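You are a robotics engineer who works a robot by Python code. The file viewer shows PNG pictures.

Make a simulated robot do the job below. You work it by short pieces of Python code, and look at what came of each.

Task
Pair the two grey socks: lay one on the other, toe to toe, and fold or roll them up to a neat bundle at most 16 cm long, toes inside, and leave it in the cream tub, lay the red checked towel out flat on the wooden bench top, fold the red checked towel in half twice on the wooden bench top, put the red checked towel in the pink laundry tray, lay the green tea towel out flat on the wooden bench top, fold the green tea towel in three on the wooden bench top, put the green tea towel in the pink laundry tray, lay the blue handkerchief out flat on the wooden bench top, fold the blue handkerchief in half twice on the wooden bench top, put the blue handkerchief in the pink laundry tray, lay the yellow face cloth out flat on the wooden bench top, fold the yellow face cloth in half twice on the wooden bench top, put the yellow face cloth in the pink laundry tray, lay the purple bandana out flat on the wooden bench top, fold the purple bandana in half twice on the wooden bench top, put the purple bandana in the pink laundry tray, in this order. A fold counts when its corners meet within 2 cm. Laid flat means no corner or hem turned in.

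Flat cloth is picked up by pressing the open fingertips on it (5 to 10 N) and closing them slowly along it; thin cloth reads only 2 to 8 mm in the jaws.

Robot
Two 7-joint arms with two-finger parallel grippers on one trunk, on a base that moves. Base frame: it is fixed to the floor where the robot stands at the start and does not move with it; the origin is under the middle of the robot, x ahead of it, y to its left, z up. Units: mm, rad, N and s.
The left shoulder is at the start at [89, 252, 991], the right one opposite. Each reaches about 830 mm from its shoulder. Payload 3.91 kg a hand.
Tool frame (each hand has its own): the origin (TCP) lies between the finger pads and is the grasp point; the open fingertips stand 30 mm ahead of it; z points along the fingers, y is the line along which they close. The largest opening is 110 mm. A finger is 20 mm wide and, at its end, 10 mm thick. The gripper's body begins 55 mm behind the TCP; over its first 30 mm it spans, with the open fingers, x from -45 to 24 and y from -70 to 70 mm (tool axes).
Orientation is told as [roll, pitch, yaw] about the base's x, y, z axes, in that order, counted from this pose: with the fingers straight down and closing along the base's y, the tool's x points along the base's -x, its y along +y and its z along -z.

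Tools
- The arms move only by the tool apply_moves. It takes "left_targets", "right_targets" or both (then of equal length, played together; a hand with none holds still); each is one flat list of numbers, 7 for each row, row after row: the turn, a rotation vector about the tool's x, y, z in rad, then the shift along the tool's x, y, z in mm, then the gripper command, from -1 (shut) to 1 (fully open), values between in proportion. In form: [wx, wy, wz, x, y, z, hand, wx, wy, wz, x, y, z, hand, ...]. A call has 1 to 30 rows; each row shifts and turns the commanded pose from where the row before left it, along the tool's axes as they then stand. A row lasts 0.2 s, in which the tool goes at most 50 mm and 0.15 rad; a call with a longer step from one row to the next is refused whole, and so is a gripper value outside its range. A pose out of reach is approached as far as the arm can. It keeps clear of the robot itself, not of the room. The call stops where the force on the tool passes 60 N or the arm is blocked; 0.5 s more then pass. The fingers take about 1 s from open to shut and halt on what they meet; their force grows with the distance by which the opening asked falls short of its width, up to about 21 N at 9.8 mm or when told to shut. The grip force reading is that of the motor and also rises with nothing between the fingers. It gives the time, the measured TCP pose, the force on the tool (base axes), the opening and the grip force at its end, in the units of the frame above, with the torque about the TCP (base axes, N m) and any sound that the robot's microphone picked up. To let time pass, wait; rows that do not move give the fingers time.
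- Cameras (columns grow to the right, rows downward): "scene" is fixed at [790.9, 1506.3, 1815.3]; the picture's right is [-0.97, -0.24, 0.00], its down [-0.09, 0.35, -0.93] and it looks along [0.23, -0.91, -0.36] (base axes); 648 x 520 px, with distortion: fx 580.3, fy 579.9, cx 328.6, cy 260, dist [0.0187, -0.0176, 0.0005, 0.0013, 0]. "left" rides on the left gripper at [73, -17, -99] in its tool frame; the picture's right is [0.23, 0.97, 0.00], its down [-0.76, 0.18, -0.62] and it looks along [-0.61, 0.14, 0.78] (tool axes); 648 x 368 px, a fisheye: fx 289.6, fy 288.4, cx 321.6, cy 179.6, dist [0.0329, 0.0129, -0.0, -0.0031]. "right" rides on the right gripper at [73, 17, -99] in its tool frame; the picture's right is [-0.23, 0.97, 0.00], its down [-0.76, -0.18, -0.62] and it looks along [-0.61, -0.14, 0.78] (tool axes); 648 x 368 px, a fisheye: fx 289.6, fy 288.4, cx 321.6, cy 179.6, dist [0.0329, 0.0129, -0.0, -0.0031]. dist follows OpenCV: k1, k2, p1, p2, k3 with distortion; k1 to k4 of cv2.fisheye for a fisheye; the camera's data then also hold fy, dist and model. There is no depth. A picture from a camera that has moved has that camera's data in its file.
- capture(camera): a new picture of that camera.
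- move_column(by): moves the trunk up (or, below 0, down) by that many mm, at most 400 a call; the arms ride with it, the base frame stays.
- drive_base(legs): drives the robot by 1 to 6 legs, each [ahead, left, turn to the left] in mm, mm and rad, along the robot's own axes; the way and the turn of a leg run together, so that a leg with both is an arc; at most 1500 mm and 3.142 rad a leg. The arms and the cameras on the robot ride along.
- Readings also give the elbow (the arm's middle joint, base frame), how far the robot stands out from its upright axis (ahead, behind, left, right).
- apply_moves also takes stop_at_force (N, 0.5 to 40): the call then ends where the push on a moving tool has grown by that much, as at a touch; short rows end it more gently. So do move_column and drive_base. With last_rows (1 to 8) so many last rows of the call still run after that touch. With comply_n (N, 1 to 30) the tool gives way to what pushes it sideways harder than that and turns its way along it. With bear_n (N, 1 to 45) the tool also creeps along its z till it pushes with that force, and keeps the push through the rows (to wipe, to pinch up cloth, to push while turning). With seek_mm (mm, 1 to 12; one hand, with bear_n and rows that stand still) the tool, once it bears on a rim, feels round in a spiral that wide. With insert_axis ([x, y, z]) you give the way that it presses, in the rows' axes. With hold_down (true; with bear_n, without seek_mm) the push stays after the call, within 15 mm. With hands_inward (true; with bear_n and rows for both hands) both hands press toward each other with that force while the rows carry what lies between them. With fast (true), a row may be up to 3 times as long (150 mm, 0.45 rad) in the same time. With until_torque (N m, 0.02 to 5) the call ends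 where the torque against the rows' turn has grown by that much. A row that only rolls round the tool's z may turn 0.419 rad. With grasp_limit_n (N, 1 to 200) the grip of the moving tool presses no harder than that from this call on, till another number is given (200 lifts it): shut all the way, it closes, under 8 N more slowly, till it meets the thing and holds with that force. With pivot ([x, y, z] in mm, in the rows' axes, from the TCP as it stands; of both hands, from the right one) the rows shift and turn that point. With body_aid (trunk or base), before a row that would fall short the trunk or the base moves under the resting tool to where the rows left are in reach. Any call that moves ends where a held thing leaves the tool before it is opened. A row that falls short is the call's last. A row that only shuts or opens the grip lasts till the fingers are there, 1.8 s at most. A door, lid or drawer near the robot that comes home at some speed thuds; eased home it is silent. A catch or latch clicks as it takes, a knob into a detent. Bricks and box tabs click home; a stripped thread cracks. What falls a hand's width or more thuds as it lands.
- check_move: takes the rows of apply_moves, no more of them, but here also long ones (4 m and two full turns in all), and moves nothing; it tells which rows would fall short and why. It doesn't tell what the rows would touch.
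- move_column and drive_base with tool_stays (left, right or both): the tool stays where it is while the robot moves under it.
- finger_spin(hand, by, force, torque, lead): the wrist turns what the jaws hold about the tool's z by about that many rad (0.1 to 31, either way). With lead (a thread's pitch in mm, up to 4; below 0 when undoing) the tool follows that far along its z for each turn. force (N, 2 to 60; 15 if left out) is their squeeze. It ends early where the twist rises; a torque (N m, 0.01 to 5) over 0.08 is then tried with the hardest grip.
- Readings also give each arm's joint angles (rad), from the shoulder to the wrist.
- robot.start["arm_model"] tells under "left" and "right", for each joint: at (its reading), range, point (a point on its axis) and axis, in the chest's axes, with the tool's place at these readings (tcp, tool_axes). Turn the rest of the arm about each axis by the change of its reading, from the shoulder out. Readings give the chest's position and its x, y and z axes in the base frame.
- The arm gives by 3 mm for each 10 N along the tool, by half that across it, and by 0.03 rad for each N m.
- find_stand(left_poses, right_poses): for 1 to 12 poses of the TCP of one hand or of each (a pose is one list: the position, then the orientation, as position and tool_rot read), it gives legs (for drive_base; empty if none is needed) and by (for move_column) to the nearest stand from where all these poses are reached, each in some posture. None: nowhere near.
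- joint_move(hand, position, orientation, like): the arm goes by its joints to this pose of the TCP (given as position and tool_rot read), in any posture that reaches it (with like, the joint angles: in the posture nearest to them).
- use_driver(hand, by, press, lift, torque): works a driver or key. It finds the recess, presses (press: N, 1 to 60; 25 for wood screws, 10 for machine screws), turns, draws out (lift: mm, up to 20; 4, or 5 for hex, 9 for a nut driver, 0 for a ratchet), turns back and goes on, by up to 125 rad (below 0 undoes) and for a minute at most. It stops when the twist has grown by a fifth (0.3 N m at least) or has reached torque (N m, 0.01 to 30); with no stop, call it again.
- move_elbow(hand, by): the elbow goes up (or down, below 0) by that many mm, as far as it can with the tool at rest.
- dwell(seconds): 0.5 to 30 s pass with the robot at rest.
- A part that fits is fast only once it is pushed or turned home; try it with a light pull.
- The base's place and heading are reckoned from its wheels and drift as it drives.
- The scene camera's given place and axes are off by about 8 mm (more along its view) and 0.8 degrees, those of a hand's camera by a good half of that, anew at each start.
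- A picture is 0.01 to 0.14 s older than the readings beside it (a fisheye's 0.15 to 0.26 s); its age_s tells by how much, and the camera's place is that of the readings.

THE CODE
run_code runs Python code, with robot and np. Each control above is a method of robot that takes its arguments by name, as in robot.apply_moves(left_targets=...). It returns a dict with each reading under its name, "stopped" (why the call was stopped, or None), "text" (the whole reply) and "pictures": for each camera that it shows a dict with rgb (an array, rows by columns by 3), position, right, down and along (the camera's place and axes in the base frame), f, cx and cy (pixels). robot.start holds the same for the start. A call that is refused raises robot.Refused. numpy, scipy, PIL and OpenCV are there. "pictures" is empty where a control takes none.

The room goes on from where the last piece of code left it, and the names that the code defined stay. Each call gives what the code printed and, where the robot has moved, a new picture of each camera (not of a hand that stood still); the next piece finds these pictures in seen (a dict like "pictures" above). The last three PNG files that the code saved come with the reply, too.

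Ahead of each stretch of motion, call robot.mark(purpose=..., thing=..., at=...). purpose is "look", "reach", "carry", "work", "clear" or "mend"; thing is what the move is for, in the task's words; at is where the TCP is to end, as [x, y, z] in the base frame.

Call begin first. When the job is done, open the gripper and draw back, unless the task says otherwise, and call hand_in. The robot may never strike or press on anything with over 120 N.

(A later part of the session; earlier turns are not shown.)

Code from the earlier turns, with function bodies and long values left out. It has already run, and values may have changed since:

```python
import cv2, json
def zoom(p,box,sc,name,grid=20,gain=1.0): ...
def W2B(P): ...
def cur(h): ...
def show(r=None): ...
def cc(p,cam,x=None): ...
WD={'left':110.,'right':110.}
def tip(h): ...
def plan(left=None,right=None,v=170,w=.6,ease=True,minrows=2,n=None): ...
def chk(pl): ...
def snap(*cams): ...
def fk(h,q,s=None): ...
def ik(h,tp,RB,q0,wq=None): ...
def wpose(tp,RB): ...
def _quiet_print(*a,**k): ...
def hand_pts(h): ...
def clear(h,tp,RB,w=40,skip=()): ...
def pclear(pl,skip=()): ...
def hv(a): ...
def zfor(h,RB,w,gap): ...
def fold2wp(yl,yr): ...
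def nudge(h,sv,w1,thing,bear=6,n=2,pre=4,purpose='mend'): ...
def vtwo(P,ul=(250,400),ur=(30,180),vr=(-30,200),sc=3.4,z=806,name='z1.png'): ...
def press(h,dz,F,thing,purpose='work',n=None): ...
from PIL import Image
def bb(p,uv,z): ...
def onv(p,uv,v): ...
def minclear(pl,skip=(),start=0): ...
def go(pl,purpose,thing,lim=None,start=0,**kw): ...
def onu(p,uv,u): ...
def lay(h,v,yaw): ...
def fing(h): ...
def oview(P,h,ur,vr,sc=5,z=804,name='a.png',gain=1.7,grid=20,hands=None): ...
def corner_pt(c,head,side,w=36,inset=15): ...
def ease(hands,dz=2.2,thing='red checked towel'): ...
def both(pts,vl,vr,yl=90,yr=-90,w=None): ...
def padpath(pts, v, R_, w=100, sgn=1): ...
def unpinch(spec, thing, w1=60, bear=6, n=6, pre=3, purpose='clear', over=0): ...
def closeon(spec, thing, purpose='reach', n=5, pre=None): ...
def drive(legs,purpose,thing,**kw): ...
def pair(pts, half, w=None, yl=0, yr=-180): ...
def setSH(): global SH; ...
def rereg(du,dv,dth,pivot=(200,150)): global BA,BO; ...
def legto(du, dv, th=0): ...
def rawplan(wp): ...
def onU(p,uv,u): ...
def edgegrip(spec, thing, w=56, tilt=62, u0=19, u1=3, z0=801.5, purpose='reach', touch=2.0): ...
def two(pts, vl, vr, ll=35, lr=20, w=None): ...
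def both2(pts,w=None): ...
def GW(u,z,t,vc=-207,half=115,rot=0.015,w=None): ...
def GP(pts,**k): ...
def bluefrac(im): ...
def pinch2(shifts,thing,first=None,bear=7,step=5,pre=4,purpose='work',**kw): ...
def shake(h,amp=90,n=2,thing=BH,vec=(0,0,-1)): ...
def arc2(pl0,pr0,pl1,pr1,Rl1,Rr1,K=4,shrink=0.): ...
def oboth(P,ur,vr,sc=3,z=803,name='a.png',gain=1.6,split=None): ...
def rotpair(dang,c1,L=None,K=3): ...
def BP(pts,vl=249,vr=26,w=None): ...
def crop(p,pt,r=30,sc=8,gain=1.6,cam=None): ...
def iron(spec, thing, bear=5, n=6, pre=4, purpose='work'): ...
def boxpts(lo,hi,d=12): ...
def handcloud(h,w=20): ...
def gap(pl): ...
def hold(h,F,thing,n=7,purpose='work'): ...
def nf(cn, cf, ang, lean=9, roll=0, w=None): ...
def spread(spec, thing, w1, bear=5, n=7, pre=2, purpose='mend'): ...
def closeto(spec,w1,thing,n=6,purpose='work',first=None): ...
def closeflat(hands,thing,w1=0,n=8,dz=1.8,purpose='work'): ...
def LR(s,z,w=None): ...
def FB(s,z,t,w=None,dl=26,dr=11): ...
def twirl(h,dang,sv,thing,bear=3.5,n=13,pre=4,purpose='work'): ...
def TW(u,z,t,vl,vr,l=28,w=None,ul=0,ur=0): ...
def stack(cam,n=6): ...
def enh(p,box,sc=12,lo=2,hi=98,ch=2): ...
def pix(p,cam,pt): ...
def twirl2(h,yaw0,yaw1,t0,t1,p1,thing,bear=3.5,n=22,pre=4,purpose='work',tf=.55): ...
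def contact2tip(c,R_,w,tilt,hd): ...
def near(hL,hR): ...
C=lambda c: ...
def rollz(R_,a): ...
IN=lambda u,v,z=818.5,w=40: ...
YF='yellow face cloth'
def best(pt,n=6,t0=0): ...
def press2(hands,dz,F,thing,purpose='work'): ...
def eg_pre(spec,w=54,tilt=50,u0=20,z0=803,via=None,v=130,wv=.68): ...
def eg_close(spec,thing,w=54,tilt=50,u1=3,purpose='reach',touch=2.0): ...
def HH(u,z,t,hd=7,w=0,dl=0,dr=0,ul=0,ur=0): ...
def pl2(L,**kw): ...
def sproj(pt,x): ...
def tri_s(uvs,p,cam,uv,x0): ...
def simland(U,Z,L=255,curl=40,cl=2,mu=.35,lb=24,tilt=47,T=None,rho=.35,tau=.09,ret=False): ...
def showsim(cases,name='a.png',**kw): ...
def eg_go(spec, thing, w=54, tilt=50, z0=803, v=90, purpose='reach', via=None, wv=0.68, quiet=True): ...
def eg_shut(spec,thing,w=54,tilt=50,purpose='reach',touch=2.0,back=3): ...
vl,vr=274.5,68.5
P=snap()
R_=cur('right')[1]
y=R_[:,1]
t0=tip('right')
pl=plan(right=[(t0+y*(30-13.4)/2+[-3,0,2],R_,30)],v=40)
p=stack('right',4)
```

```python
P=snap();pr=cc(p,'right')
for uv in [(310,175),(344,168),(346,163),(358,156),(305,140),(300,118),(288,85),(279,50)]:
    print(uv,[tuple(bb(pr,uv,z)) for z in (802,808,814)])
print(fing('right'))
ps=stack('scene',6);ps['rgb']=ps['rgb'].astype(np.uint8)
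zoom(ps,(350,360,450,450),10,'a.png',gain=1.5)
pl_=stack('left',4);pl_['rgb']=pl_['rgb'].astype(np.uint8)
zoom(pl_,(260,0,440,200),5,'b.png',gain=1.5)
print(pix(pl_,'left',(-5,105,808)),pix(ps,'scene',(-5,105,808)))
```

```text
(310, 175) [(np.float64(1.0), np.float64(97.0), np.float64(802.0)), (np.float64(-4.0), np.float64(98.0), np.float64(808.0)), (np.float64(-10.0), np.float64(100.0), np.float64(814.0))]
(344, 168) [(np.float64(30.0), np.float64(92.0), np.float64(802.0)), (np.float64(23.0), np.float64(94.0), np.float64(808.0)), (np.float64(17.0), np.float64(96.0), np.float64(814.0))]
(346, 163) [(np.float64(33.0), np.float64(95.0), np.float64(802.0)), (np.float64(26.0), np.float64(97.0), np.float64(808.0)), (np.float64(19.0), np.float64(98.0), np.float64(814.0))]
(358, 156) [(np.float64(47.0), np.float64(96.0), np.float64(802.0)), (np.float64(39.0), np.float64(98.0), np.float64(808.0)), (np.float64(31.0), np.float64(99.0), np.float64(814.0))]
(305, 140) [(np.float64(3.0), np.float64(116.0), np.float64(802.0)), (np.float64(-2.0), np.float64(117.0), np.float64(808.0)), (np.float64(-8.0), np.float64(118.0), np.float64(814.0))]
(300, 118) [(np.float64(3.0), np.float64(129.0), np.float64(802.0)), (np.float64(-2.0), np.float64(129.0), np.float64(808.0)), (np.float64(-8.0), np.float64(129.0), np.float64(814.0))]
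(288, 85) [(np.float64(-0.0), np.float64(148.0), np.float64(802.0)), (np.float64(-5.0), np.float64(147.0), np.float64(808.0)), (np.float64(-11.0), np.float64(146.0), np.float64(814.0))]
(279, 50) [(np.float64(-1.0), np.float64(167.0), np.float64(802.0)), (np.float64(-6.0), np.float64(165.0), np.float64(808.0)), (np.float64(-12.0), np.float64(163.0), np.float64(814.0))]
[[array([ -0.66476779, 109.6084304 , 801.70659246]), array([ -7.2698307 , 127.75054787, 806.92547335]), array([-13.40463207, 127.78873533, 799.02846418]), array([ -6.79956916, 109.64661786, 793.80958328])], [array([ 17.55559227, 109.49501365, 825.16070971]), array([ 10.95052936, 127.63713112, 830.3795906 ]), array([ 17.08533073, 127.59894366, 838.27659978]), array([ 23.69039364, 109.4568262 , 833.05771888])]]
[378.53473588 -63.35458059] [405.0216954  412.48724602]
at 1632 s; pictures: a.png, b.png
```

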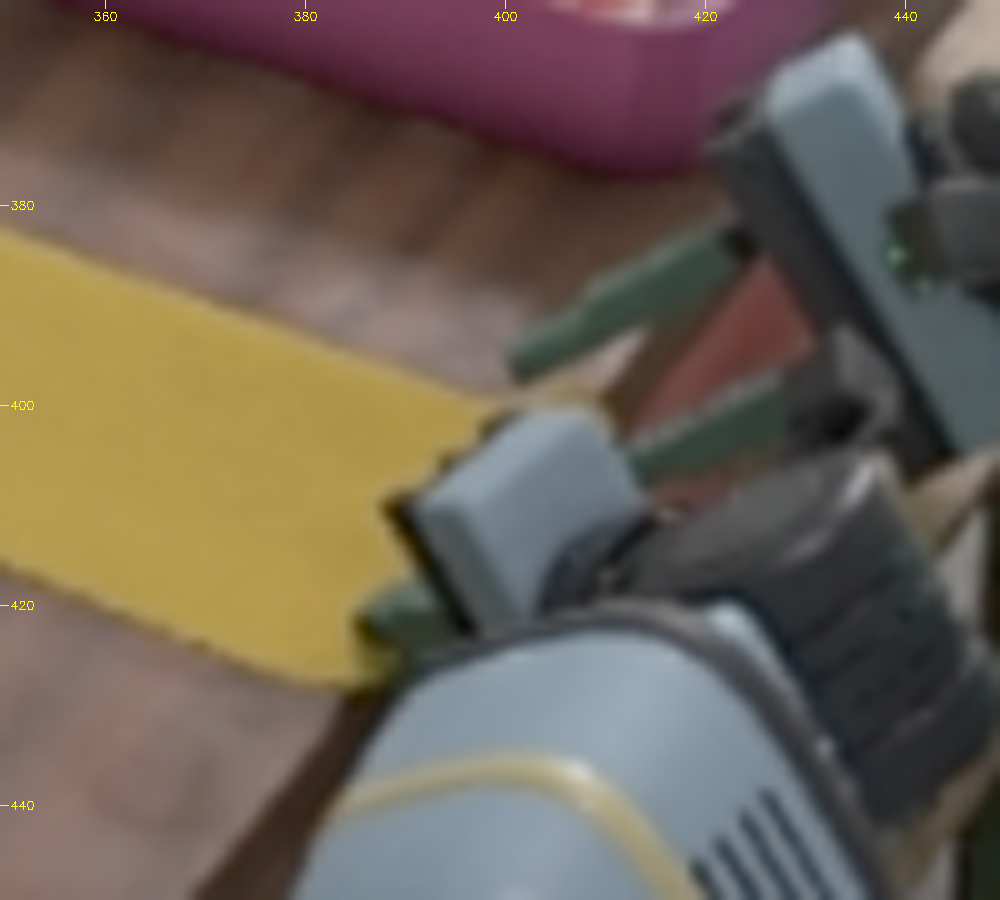

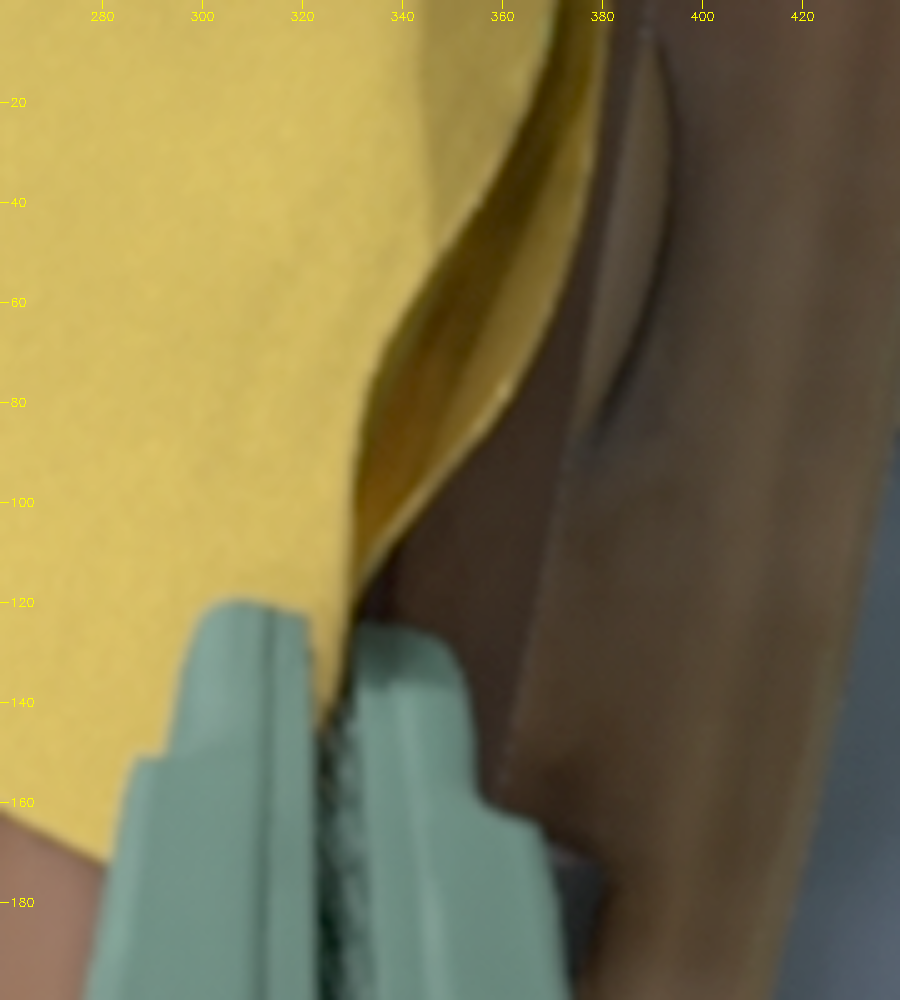

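```python
R_=cur('right')[1];y=R_[:,1];w=46
up=np.array([25.5,117.5,812.5])   # middle of the upper pad's end; its leading corner is 3 ahead and 2.6 lower
cen=up-y*w/2
pl=plan(right=[(cen+[0,0,10],R_,w),(cen,R_,w)],v=60)
print(gap(pl));go(pl,'mend','yellow face cloth',lim=dict(ftip=-70,bench=-60))
press('right',10,2.0,'yellow face cloth',purpose='mend',n=3)
print([q.round(1) for f in fing('right') for q in f])
p=stack('right',3);p['rgb']=p['rgb'].astype(np.uint8)
zoom(p,(220,0,440,250),4,'a.png',gain=1.5)
```

```text
[20, 21, 23, 25]
{'r.reach': 299, 'r.bench': 53, 'r.ftip': -35.3}
rows 4
t 1633.9 stopped: None
left: tcp[-18.4 229.7 824.4] tip[  3.2 217.  807.9] z[ 0.72 -0.42 -0.55] y[-0.61 -0.01 -0.79] w=2.4 gf=10.0 F=[0.3, -0.7, 2.9] q=[ 1.91  0.78 -1.53  2.42 -2.75  1.21  0.  ] el=[-169.  619.  923.]
right: tcp[-10.7 104.1 812.1] tip[ 10.9 116.8 795.4] z[ 0.72  0.42 -0.56] y[ 0.61 -0.    0.79] w=45.5 gf=0.0 F=[0.2, 0.2, 0.2] q=[ 1.95  0.68 -1.61  2.36 -2.79  1.23  0.08] el=[-142. -286.  927.]
t 1635.0 stopped: None
left: tcp[-18.5 229.6 824.3] tip[  3.1 216.9 807.8] z[ 0.72 -0.42 -0.55] y[-0.61 -0.01 -0.79] w=2.4 gf=10.0 F=[1.3, 1.2, 2.9] q=[ 1.91  0.78 -1.53  2.42 -2.75  1.21  0.  ] el=[-169.  619.  923.]
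right: tcp[-11.9 103.6 800.6] tip[  9.7 116.2 784. ] z[ 0.72  0.42 -0.55] y[ 0.61 -0.    0.79] w=46.0 gf=0.2 F=[0.7, -0.5, 2.2] q=[ 1.94  0.68 -1.64  2.35 -2.82  1.21  0.1 ] el=[-139. -285.  924.]
[array([ -0.9, 107.1, 763.2]), array([ -7.6, 125.3, 768.4]), array([-13.7, 125.3, 760.4]), array([ -7. , 107.2, 755.3]), array([ 27.1, 107. , 799.7]), array([ 20.4, 125.2, 804.9]), array([ 26.5, 125.2, 812.8]), array([ 33.1, 107. , 807.7])]
at 1635 s; pictures: scene, right, a.png
```

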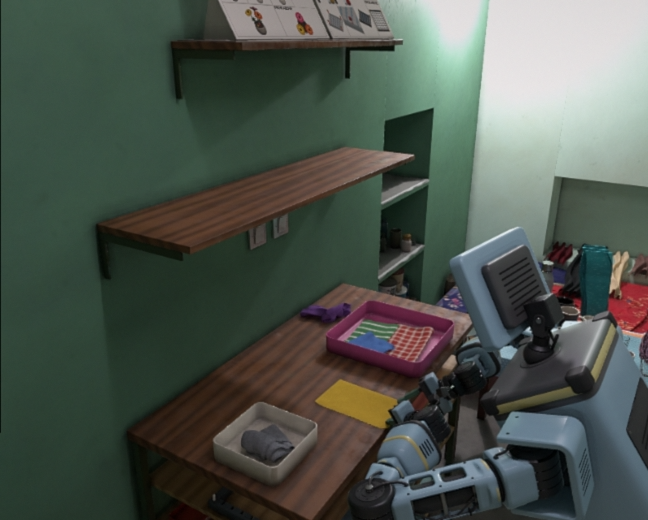

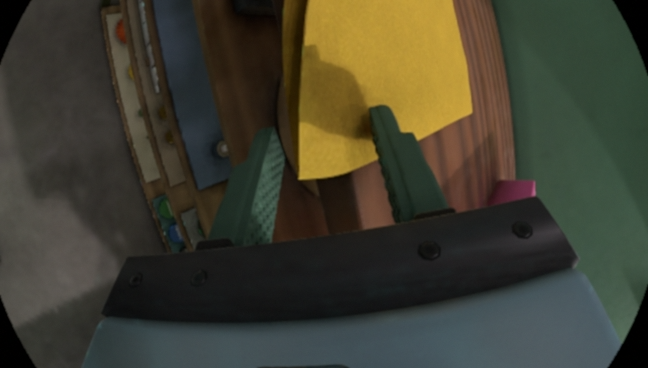

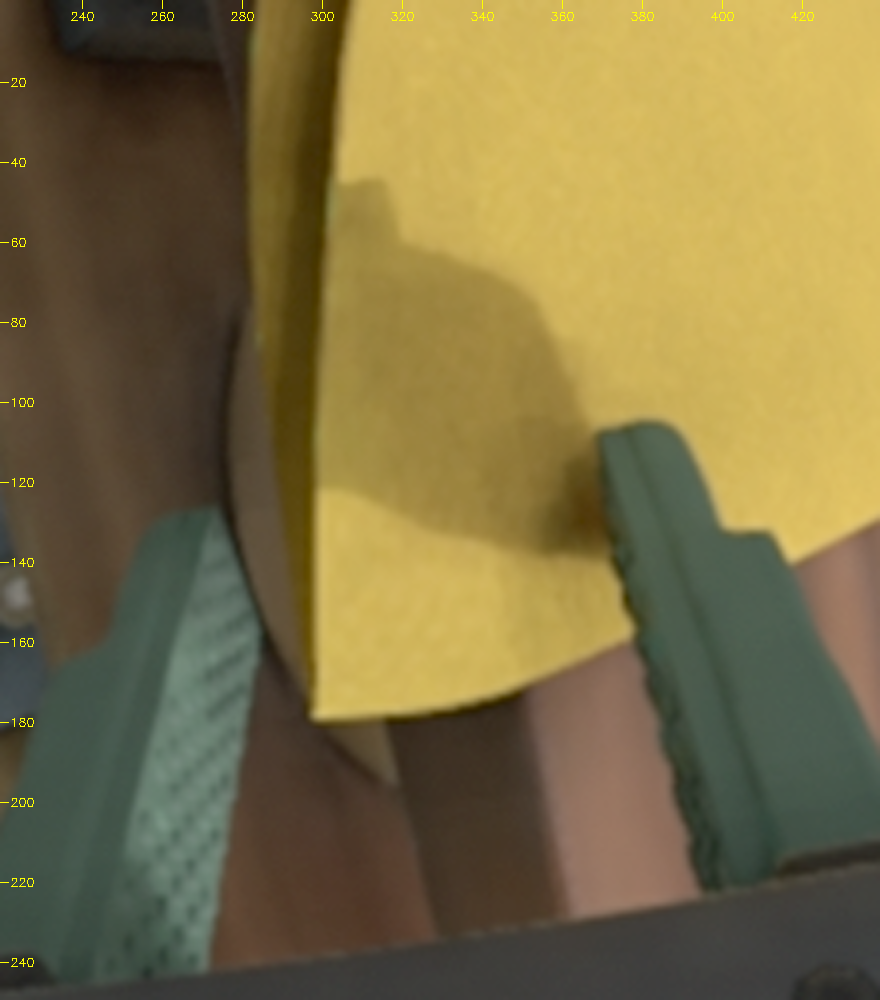

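```python
def L_(x): return [int(round(float(a))) for a in x]
pr=cc(p,'right')
for uv in [(298,179),(352,172),(362,230),(376,158),(298,120),(302,45),(283,85)]:
    print(uv,[L_(bb(pr,uv,z)) for z in (795,801,807)])
for uv in [(298,179)]: print(onv(pr,uv,97),onv(pr,uv,100))
```

```text
(298, 179) [[-20, 101, 795], [-25, 103, 801], [-30, 105, 807]]
(352, 172) [[16, 94, 795], [8, 96, 801], [1, 98, 807]]
(362, 230) [[15, 61, 795], [8, 65, 801], [1, 69, 807]]
(376, 158) [[40, 95, 795], [31, 97, 801], [22, 99, 807]]
(298, 120) [[-13, 126, 795], [-18, 126, 801], [-24, 126, 807]]
(302, 45) [[-1, 160, 795], [-7, 158, 801], [-13, 156, 807]]
(283, 85) [[-17, 142, 795], [-22, 141, 801], [-27, 140, 807]]
[ -7.  97. 779.] [-16. 100. 790.]
at 1635 s; pictures: none, as the robot has not moved
```

```python
R_=cur('right')[1];y=R_[:,1];T0=np.array([0.5,117,808.])
pl=plan(right=[(T0+y*(32-3)/2+[0,0,-17],R_,32),(T0+y*(26-3)/2,R_,26)],v=45)
print(gap(pl));go(pl,'mend','yellow face cloth',lim=dict(ftip=-70,bench=-60))
p=stack('right',3);p['rgb']=p['rgb'].astype(np.uint8)
zoom(p,(220,0,440,250),4,'a.png',gain=1.5)
```

```text
[27, 26, 22, 21, 21, 20]
{'r.reach': 299, 'r.bench': 50, 'r.ftip': -42.9}
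rows 6
t 1636.4 stopped: None
left: tcp[-18.5 229.6 824.3] tip[  3.1 216.9 807.8] z[ 0.72 -0.42 -0.55] y[-0.61 -0.01 -0.79] w=2.4 gf=9.9 F=[0.3, 0.4, 3.1] q=[ 1.91  0.78 -1.53  2.42 -2.75  1.21  0.  ] el=[-169.  619.  923.]
right: tcp[-12.8 104.7 835.2] tip[  8.6 117.3 818.4] z[ 0.72  0.42 -0.56] y[0.62 0.   0.79] w=26.4 gf=0.1 F=[0.2, 0.3, 0.4] q=[ 2.01  0.68 -1.58  2.38 -2.71  1.26  0.08] el=[-138. -280.  943.]
at 1636 s; pictures: scene, right, a.png
```

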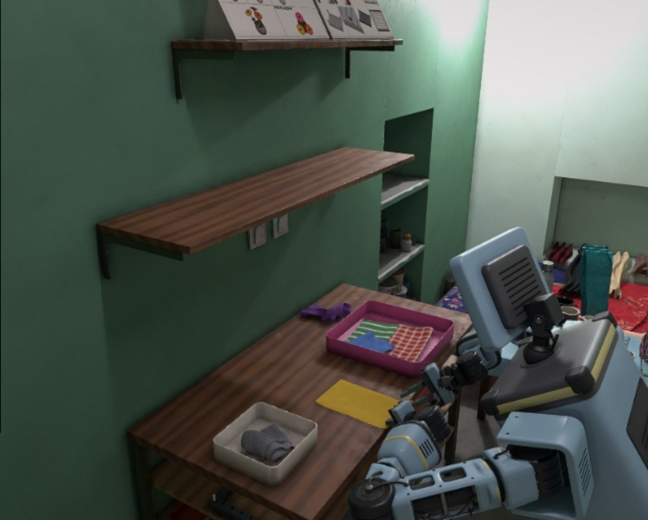

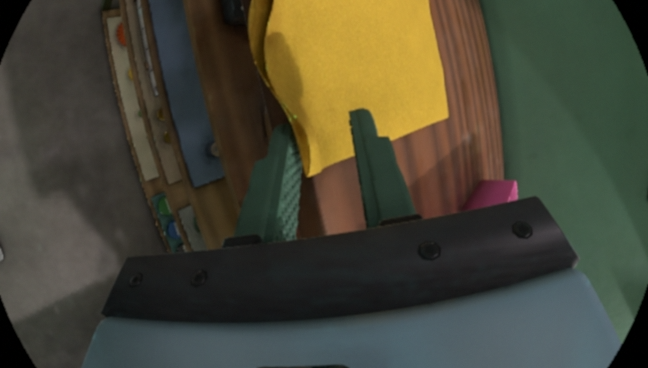

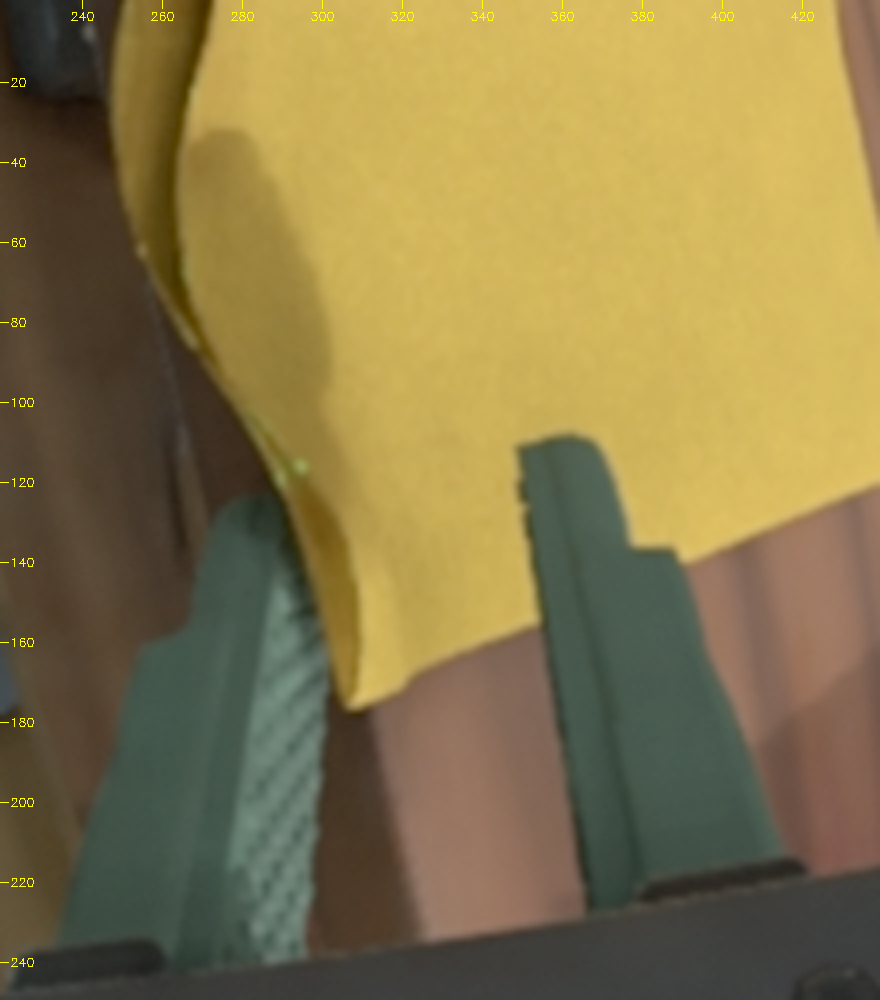

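```python
y=cur('right')[1][:,1]
closeon({'right':-y*(26-3)/2+[0,0,-1.0]},'yellow face cloth',purpose='mend',n=4)
P=snap('left','right')
Image.fromarray(np.hstack([cv2.resize(P['left']['rgb'][0:260,180:460],None,fx=2.5,fy=2.5),cv2.resize(P['right']['rgb'][0:260,200:480],None,fx=2.5,fy=2.5)])).save('a.png')
```

```text
t 1638.3 stopped: None
left: tcp[-18.5 229.6 824.3] tip[  3.1 216.9 807.8] z[ 0.72 -0.42 -0.55] y[-0.61 -0.01 -0.79] w=2.4 gf=10.4 F=[0.0, 1.0, 3.4] q=[ 1.91  0.78 -1.53  2.42 -2.75  1.21  0.  ] el=[-169.  619.  923.]
right: tcp[-20.1 104.  824.7] tip[  1.4 116.5 808. ] z[ 0.72  0.42 -0.56] y[ 0.61 -0.    0.79] w=2.4 gf=19.0 F=[1.3, -0.5, 1.0] q=[ 1.98  0.68 -1.6   2.4  -2.75  1.27  0.09] el=[-140. -283.  934.]
at 1638 s; pictures: scene, right, a.png
```

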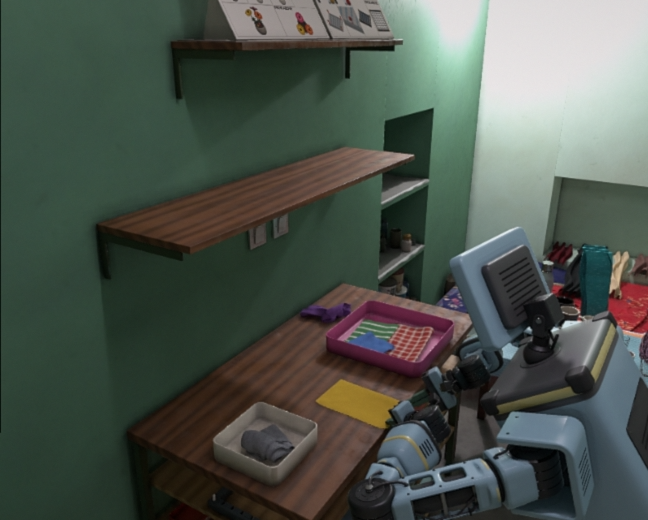

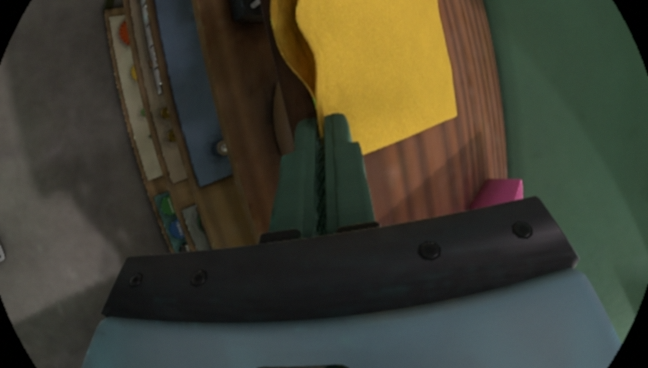

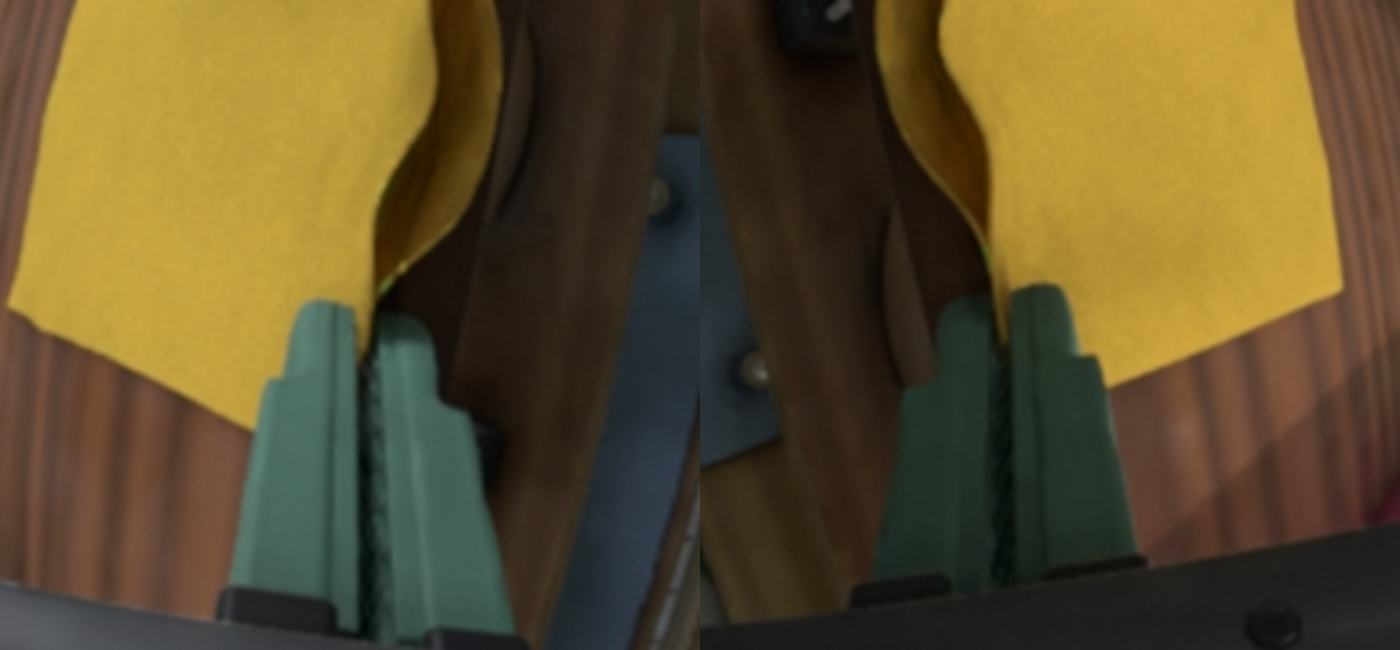

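```python
pL=stack('left',4);pR=stack('right',4);pS=stack('scene',6)
for q in(pL,pR,pS): q['rgb']=q['rgb'].astype(np.uint8)
zoom(pL,(160,60,260,170),6,'a.png',gain=1.5,grid=10);zoom(pR,(400,60,500,170),6,'b.png',gain=1.5,grid=10)
zoom(pS,(300,360,420,440),8,'c.png',gain=1.5,grid=10)
print(L_(bb(cc(pL,'left'),(183,121),803)),L_(bb(cc(pR,'right'),(457,116),804)))
for uv in [(280,171),(230,145)]: print(L_(bb(cc(pL,'left'),uv,803)))
for uv in [(364,154),(410,135)]: print(L_(bb(cc(pR,'right'),uv,804)))
```

```text
[251, 238, 803] [231, 97, 804]
[40, 241, 803]
[113, 240, 803]
[36, 98, 804]
[102, 98, 804]
at 1638 s; pictures: a.png, b.png, c.png
```

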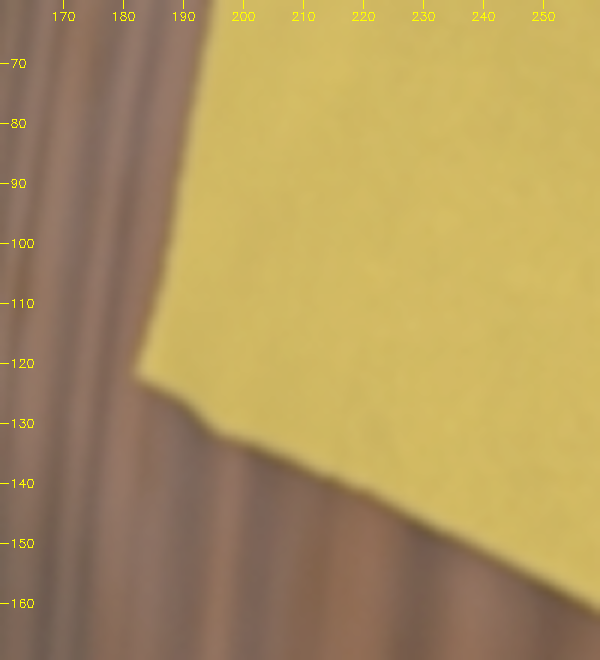

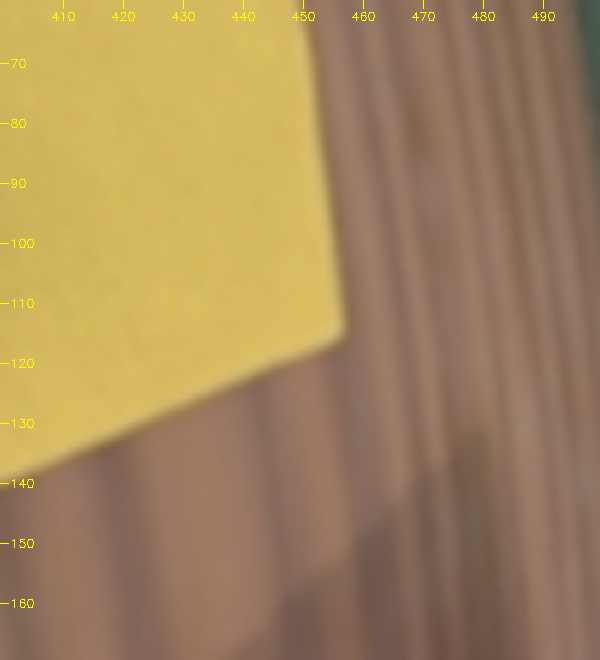

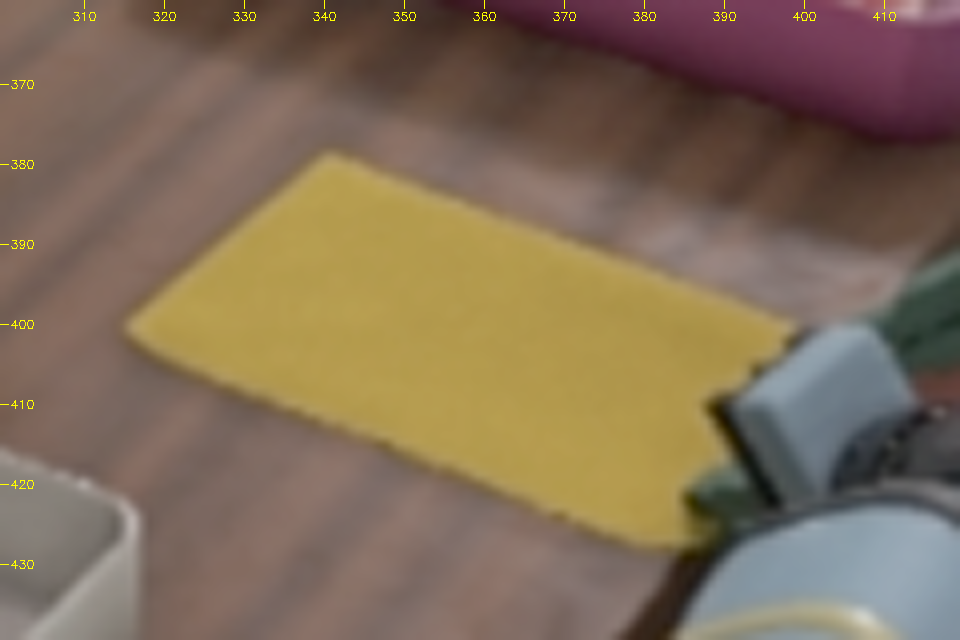

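```python
for d in (90,110,130,156):
    o=[]
    for (u,z,t,l) in [(67+d,898,20,22),(200,860,-5,22),(222,818,-22,22),(245,836,-16,22)]:
        a,b=TW(u-d,z,t,217,116.5,l=l,w=0)
        o.append((clear('left',np.array(a[0]),a[1],0)['reach'],clear('right',np.array(b[0]),b[1],0)['reach']))
    print(d,o)
VL,VR=217,116.5
pl=pl2([TW(5,828,50,VL,VR,l=25,w=0,ur=-1),TW(24,862,41,VL,VR,l=24,w=0,ur=-1),TW(58,892,28,VL,VR,l=23,w=0,ur=-1)],v=130)
print(gap(pl),minclear(pl),chk(pl))
for t in (20,0,-22):
  for l in (18,20,22,25):
    q=rawplan(dict(zip(('left','right'),[[x] for x in TW(100,850,t,VL,VR,l=l,w=0)])));q2=rawplan(dict(zip(('left','right'),[[x] for x in TW(100,850,t,VL,VR,l=l,w=32)])));print(t,l,gap(q),gap(q2),end=' | ')
  print()
```

```text
90 [(428, 436), (549, 555), (624, 629), (628, 633)]
110 [(428, 436), (529, 536), (604, 609), (608, 613)]
130 [(428, 436), (510, 516), (585, 590), (588, 594)]
156 [(428, 436), (485, 492), (559, 565), (563, 569)]
[21, 20, 17, 14, 12, 12] {('left', 'reach'): 390, ('left', 'ftip'): 3.7, ('right', 'reach'): 398, ('right', 'ftip'): 3.8} every row is in reach
20 18 [3] [3] | 20 20 [3] [3] | 20 22 [7] [7] | 20 25 [21] [21] | 
0 18 [3] [3] | 0 20 [3] [3] | 0 22 [7] [7] | 0 25 [21] [21] | 
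-22 18 [3] [3] | -22 20 [3] [3] | -22 22 [7] [7] | -22 25 [21] [21] |
at 1638 s; pictures: scene
```

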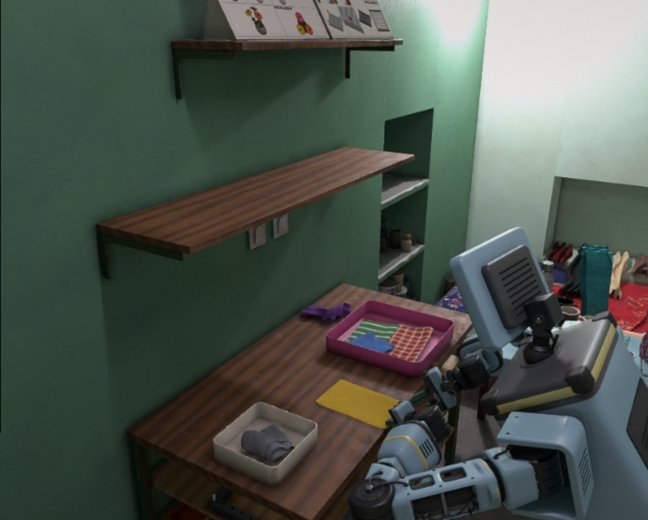

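```python
pl=pl2([TW(5,828,50,VL,VR,l=25,w=0,ur=-1),TW(24,862,41,VL,VR,l=25,w=0,ur=-1),TW(58,893,26,VL,VR,l=25,w=0,ur=-2)],v=130)
print(gap(pl));go(pl,'work',YF)
drive([legto(-108,0)],'work',YF)
P=snap()
oboth(P,(60,300),(40,300),sc=3.4,z=804)
zoom(stack('scene',3),(290,330,420,450),7,'c.png',gain=1.6,grid=10)
```

```text
[21, 21, 21, 21, 21, 21]
{'l.reach': 396, 'l.ftip': 4.2, 'r.reach': 402, 'r.ftip': 4.3}
rows 6
t 1640.0 stopped: None
left: tcp[ 46.3 229.  916.7] tip[ 58.1 216.4 892.2] z[ 0.39 -0.42 -0.82] y[-0.9   0.   -0.43] w=2.6 gf=9.9 F=[-0.3, -0.5, -0.2] q=[ 2.21  0.67 -1.35  1.97 -1.76  1.24 -0.36] el=[-136.  590. 1008.]
right: tcp[ 43.1 105.7 917.4] tip[ 55.  118.4 893. ] z[ 0.4   0.42 -0.81] y[0.9  0.   0.44] w=2.4 gf=18.9 F=[0.1, 0.0, 0.1] q=[ 2.24  0.61 -1.39  1.96 -1.79  1.22 -0.27] el=[-120. -264. 1013.]
base offset [-107.6    1.3] heading 0.001 dz 5
t 1641.8 stopped: None
left: tcp[156.3 228.9 917.3] tip[168.  216.3 892.7] z[ 0.39 -0.42 -0.82] y[-0.9   0.01 -0.43] w=2.6 gf=9.2 F=[-0.7, 0.2, 0.4] q=[ 2.21  0.67 -1.35  1.97 -1.75  1.24 -0.36] el=[ -24.  589. 1005.]
right: tcp[154.  104.7 916.4] tip[165.8 117.5 892. ] z[ 0.4   0.43 -0.81] y[ 0.9  -0.    0.44] w=2.4 gf=19.2 F=[0.1, 0.0, 1.3] q=[ 2.24  0.61 -1.39  1.96 -1.78  1.22 -0.27] el=[ -10. -267. 1013.]
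at 1642 s; pictures: scene, right, left, a.png, c.png
```

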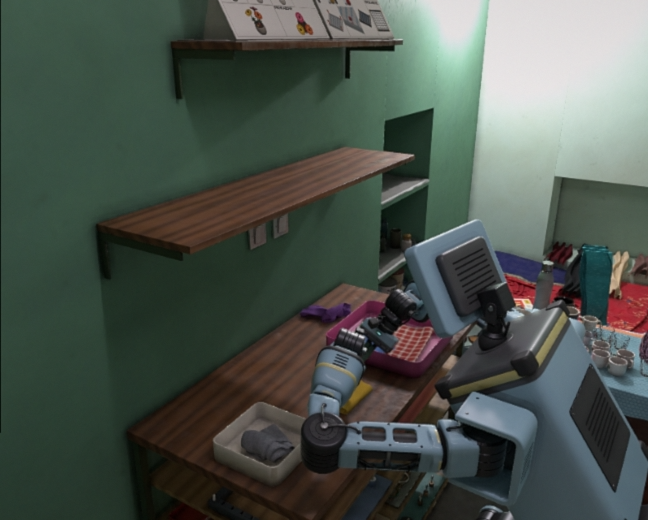

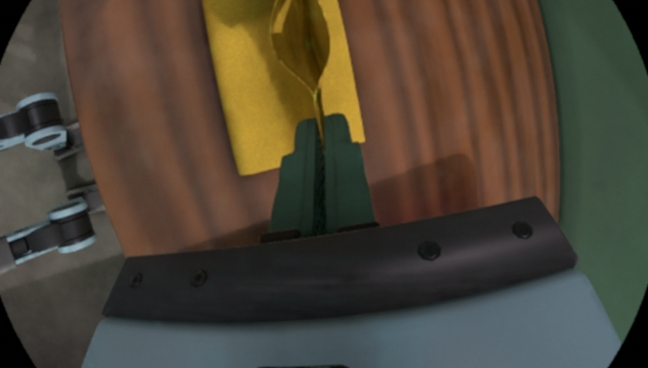

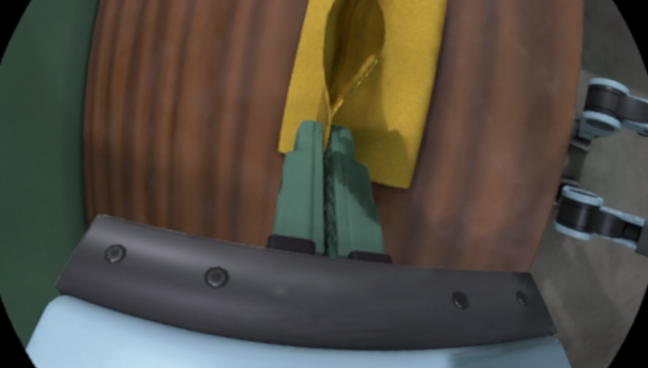

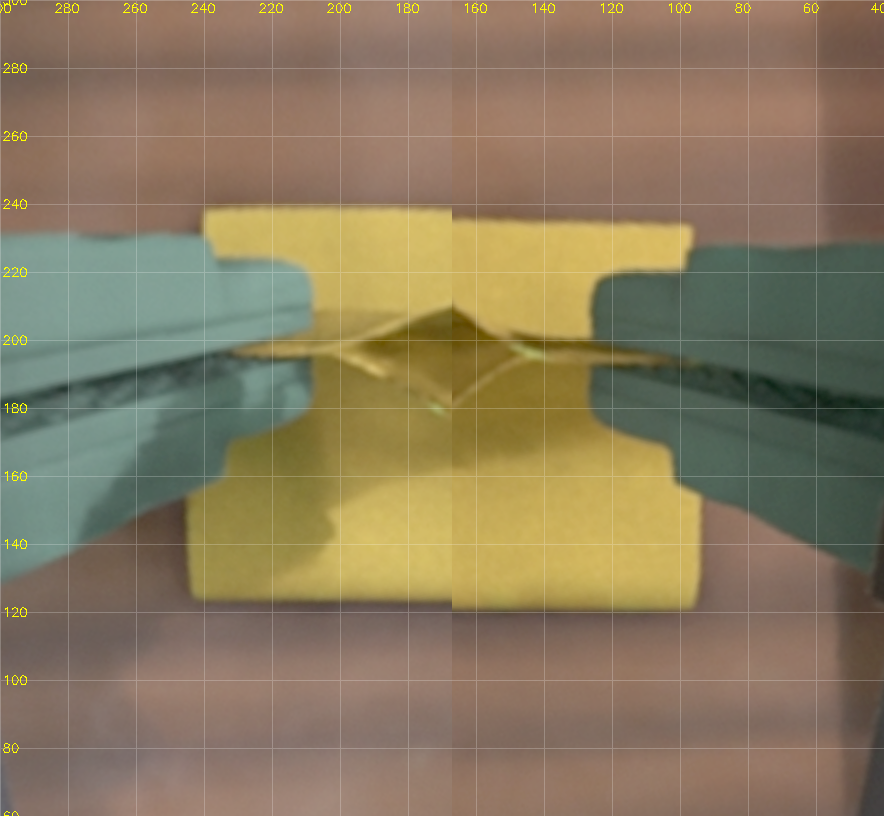

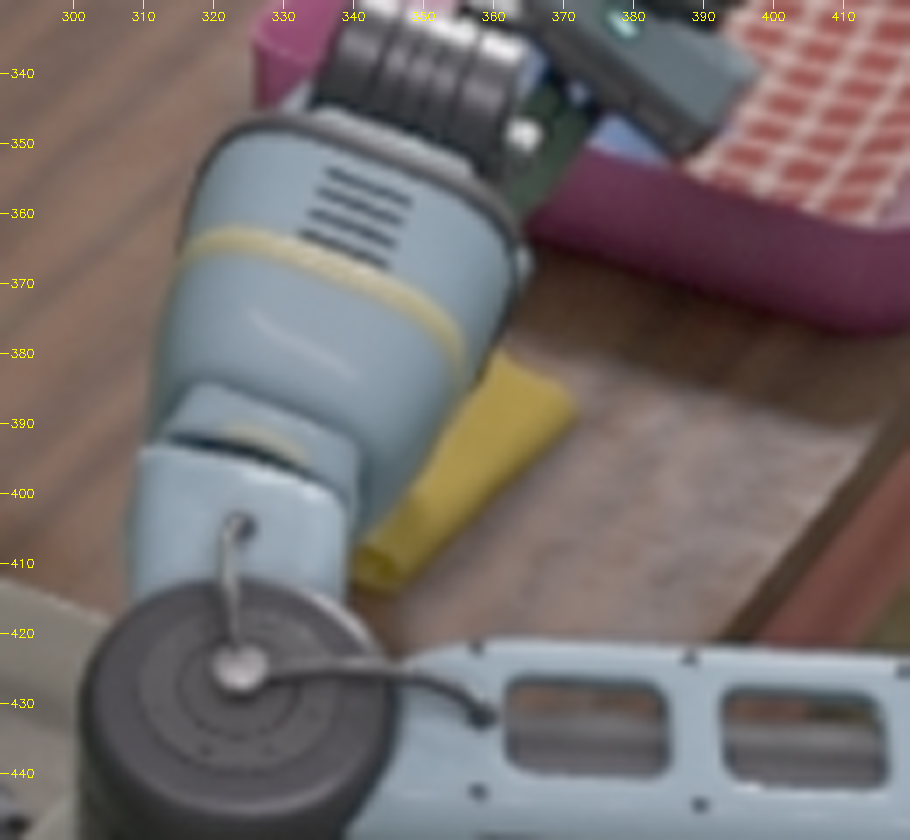

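```python
VL,VR=217.5,116
pl=pl2([TW(197,868,8,VL,VR,l=25,w=0,ur=-3),TW(214,841,-10,VL,VR,l=25,w=0,ur=-4),TW(221,819,-22,VL,VR,l=25,w=0,ur=-5)],v=110,w=.65)
print(gap(pl));go(pl,'work',YF)
P=snap()
oboth(P,(60,300),(40,300),sc=3.4,z=805)
Image.fromarray(np.hstack([cv2.resize(P[h]['rgb'][0:240,170:470],None,fx=2.6,fy=2.6) for h in('left','right')])).save('b.png')
```

```text
[20, 21, 22, 23, 23, 23, 23, 23]
{'l.reach': 599, 'l.bench': 46, 'l.ftip': 10.3, 'l.tub': 37, 'r.reach': 600, 'r.bench': 46, 'r.ftip': 10.3}
rows 8
t 1644.4 stopped: None
left: tcp[232.2 227.1 844.2] tip[222.1 214.4 819. ] z[-0.34 -0.43 -0.84] y[-0.93 -0.    0.37] w=2.6 gf=9.9 F=[0.0, 0.2, 0.0] q=[ 2.12  0.24 -1.34  0.86 -1.19  1.7  -0.82] el=[ 26. 454. 975.]
right: tcp[226.2 102.8 847.6] tip[215.9 115.7 822.5] z[-0.34  0.43 -0.84] y[ 0.92  0.   -0.38] w=2.4 gf=19.0 F=[-0.7, 0.2, 6.7] q=[ 2.13  0.22 -1.35  0.89 -1.17  1.67 -0.76] el=[  31. -141.  976.]
at 1644 s; pictures: scene, right, left, a.png, b.png
```

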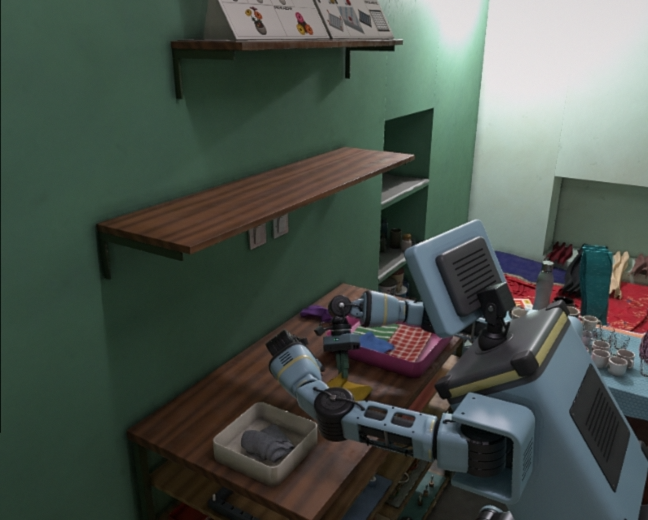

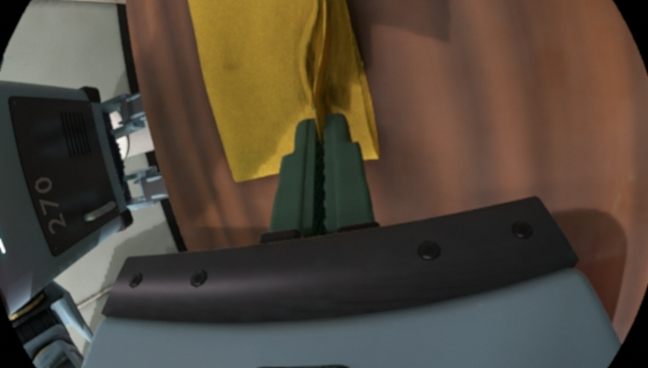

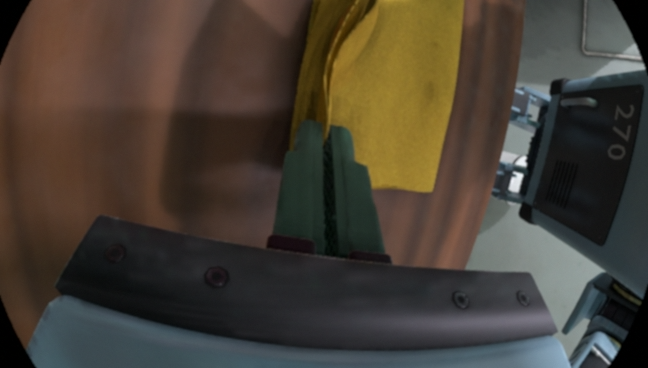

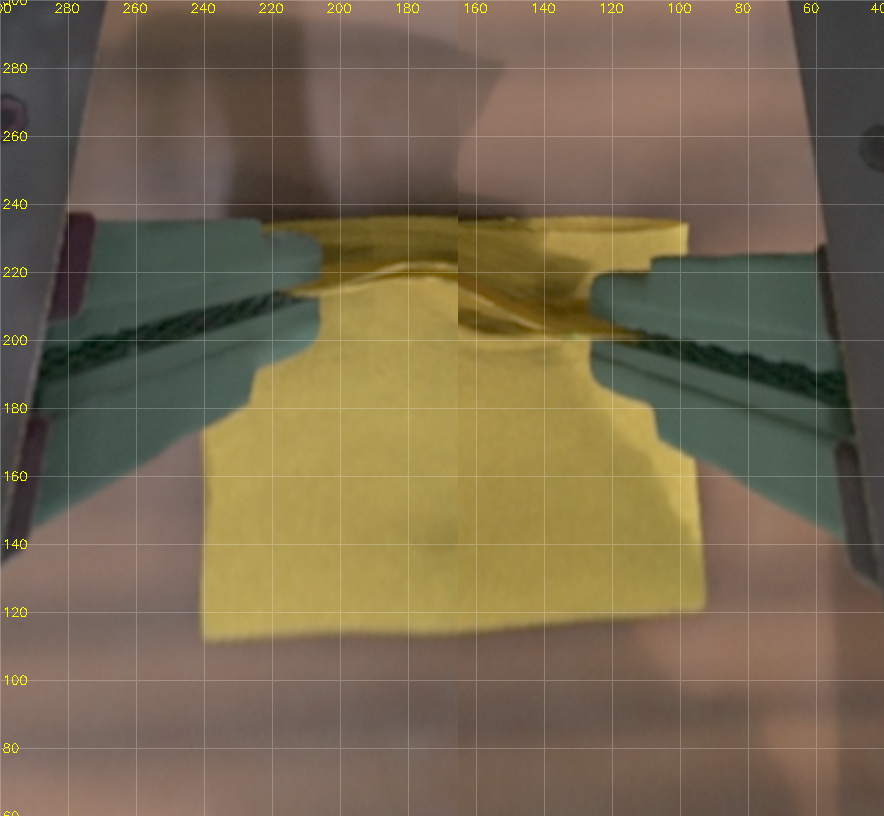

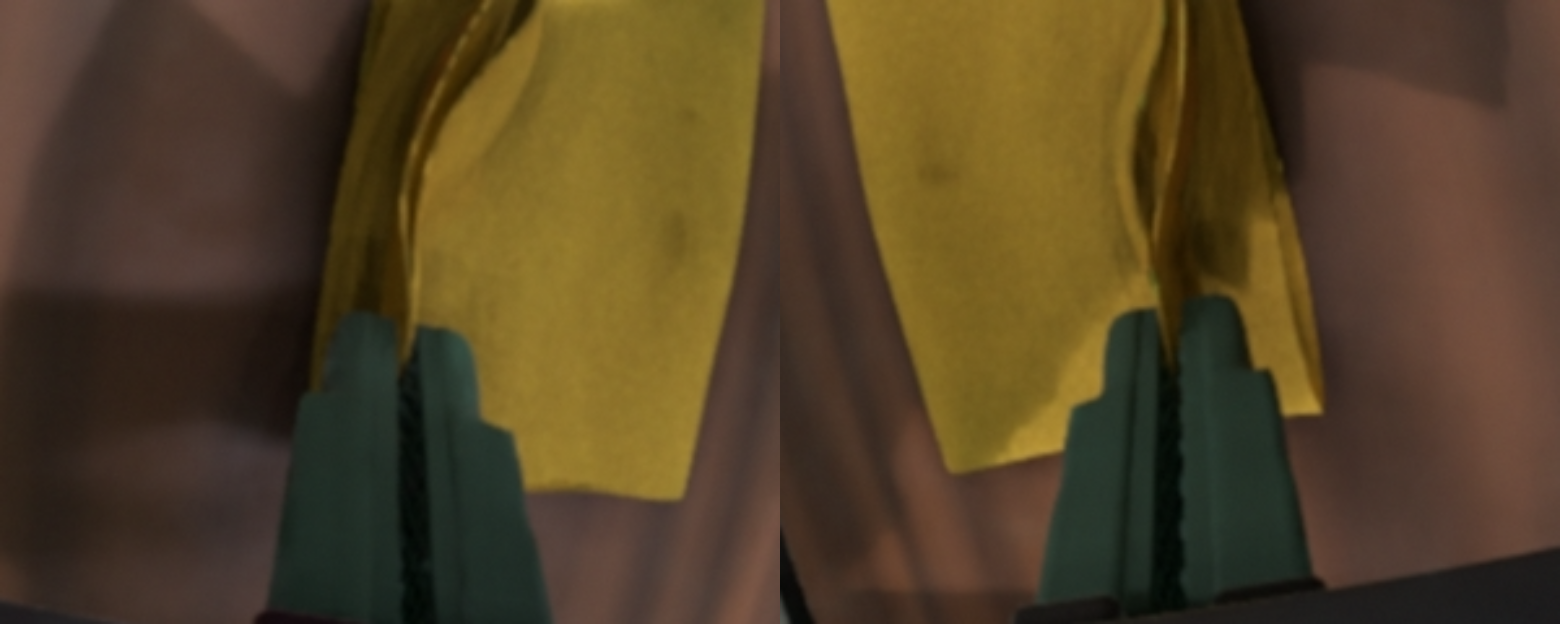

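```python
pL=stack('left',4);pR=stack('right',4);pS=stack('scene',8)
for q in(pL,pR,pS): q['rgb']=q['rgb'].astype(np.uint8)
zoom(pS,(315,355,385,415),14,'c.png',gain=1.5,grid=10)
zoom(pL,(270,0,480,210),4,'a.png',gain=1.8,grid=10);zoom(pR,(175,0,395,210),4,'b.png',gain=1.8,grid=10)
print(W2B(pL['position']).round(),W2B(pR['position']).round())
for z in (805,810,815,820): print(z,L_(bb(cc(pL,'left'),(432,191),z)),L_(bb(cc(pR,'right'),(235,181),z)))
```

```text
[295. 205. 950.] [286. 129. 954.]
805 [112, 240, 805] [122, 93, 805]
810 [119, 239, 810] [127, 94, 810]
815 [125, 237, 815] [133, 96, 815]
820 [132, 236, 820] [138, 97, 820]
at 1644 s; pictures: c.png, a.png, b.png
```

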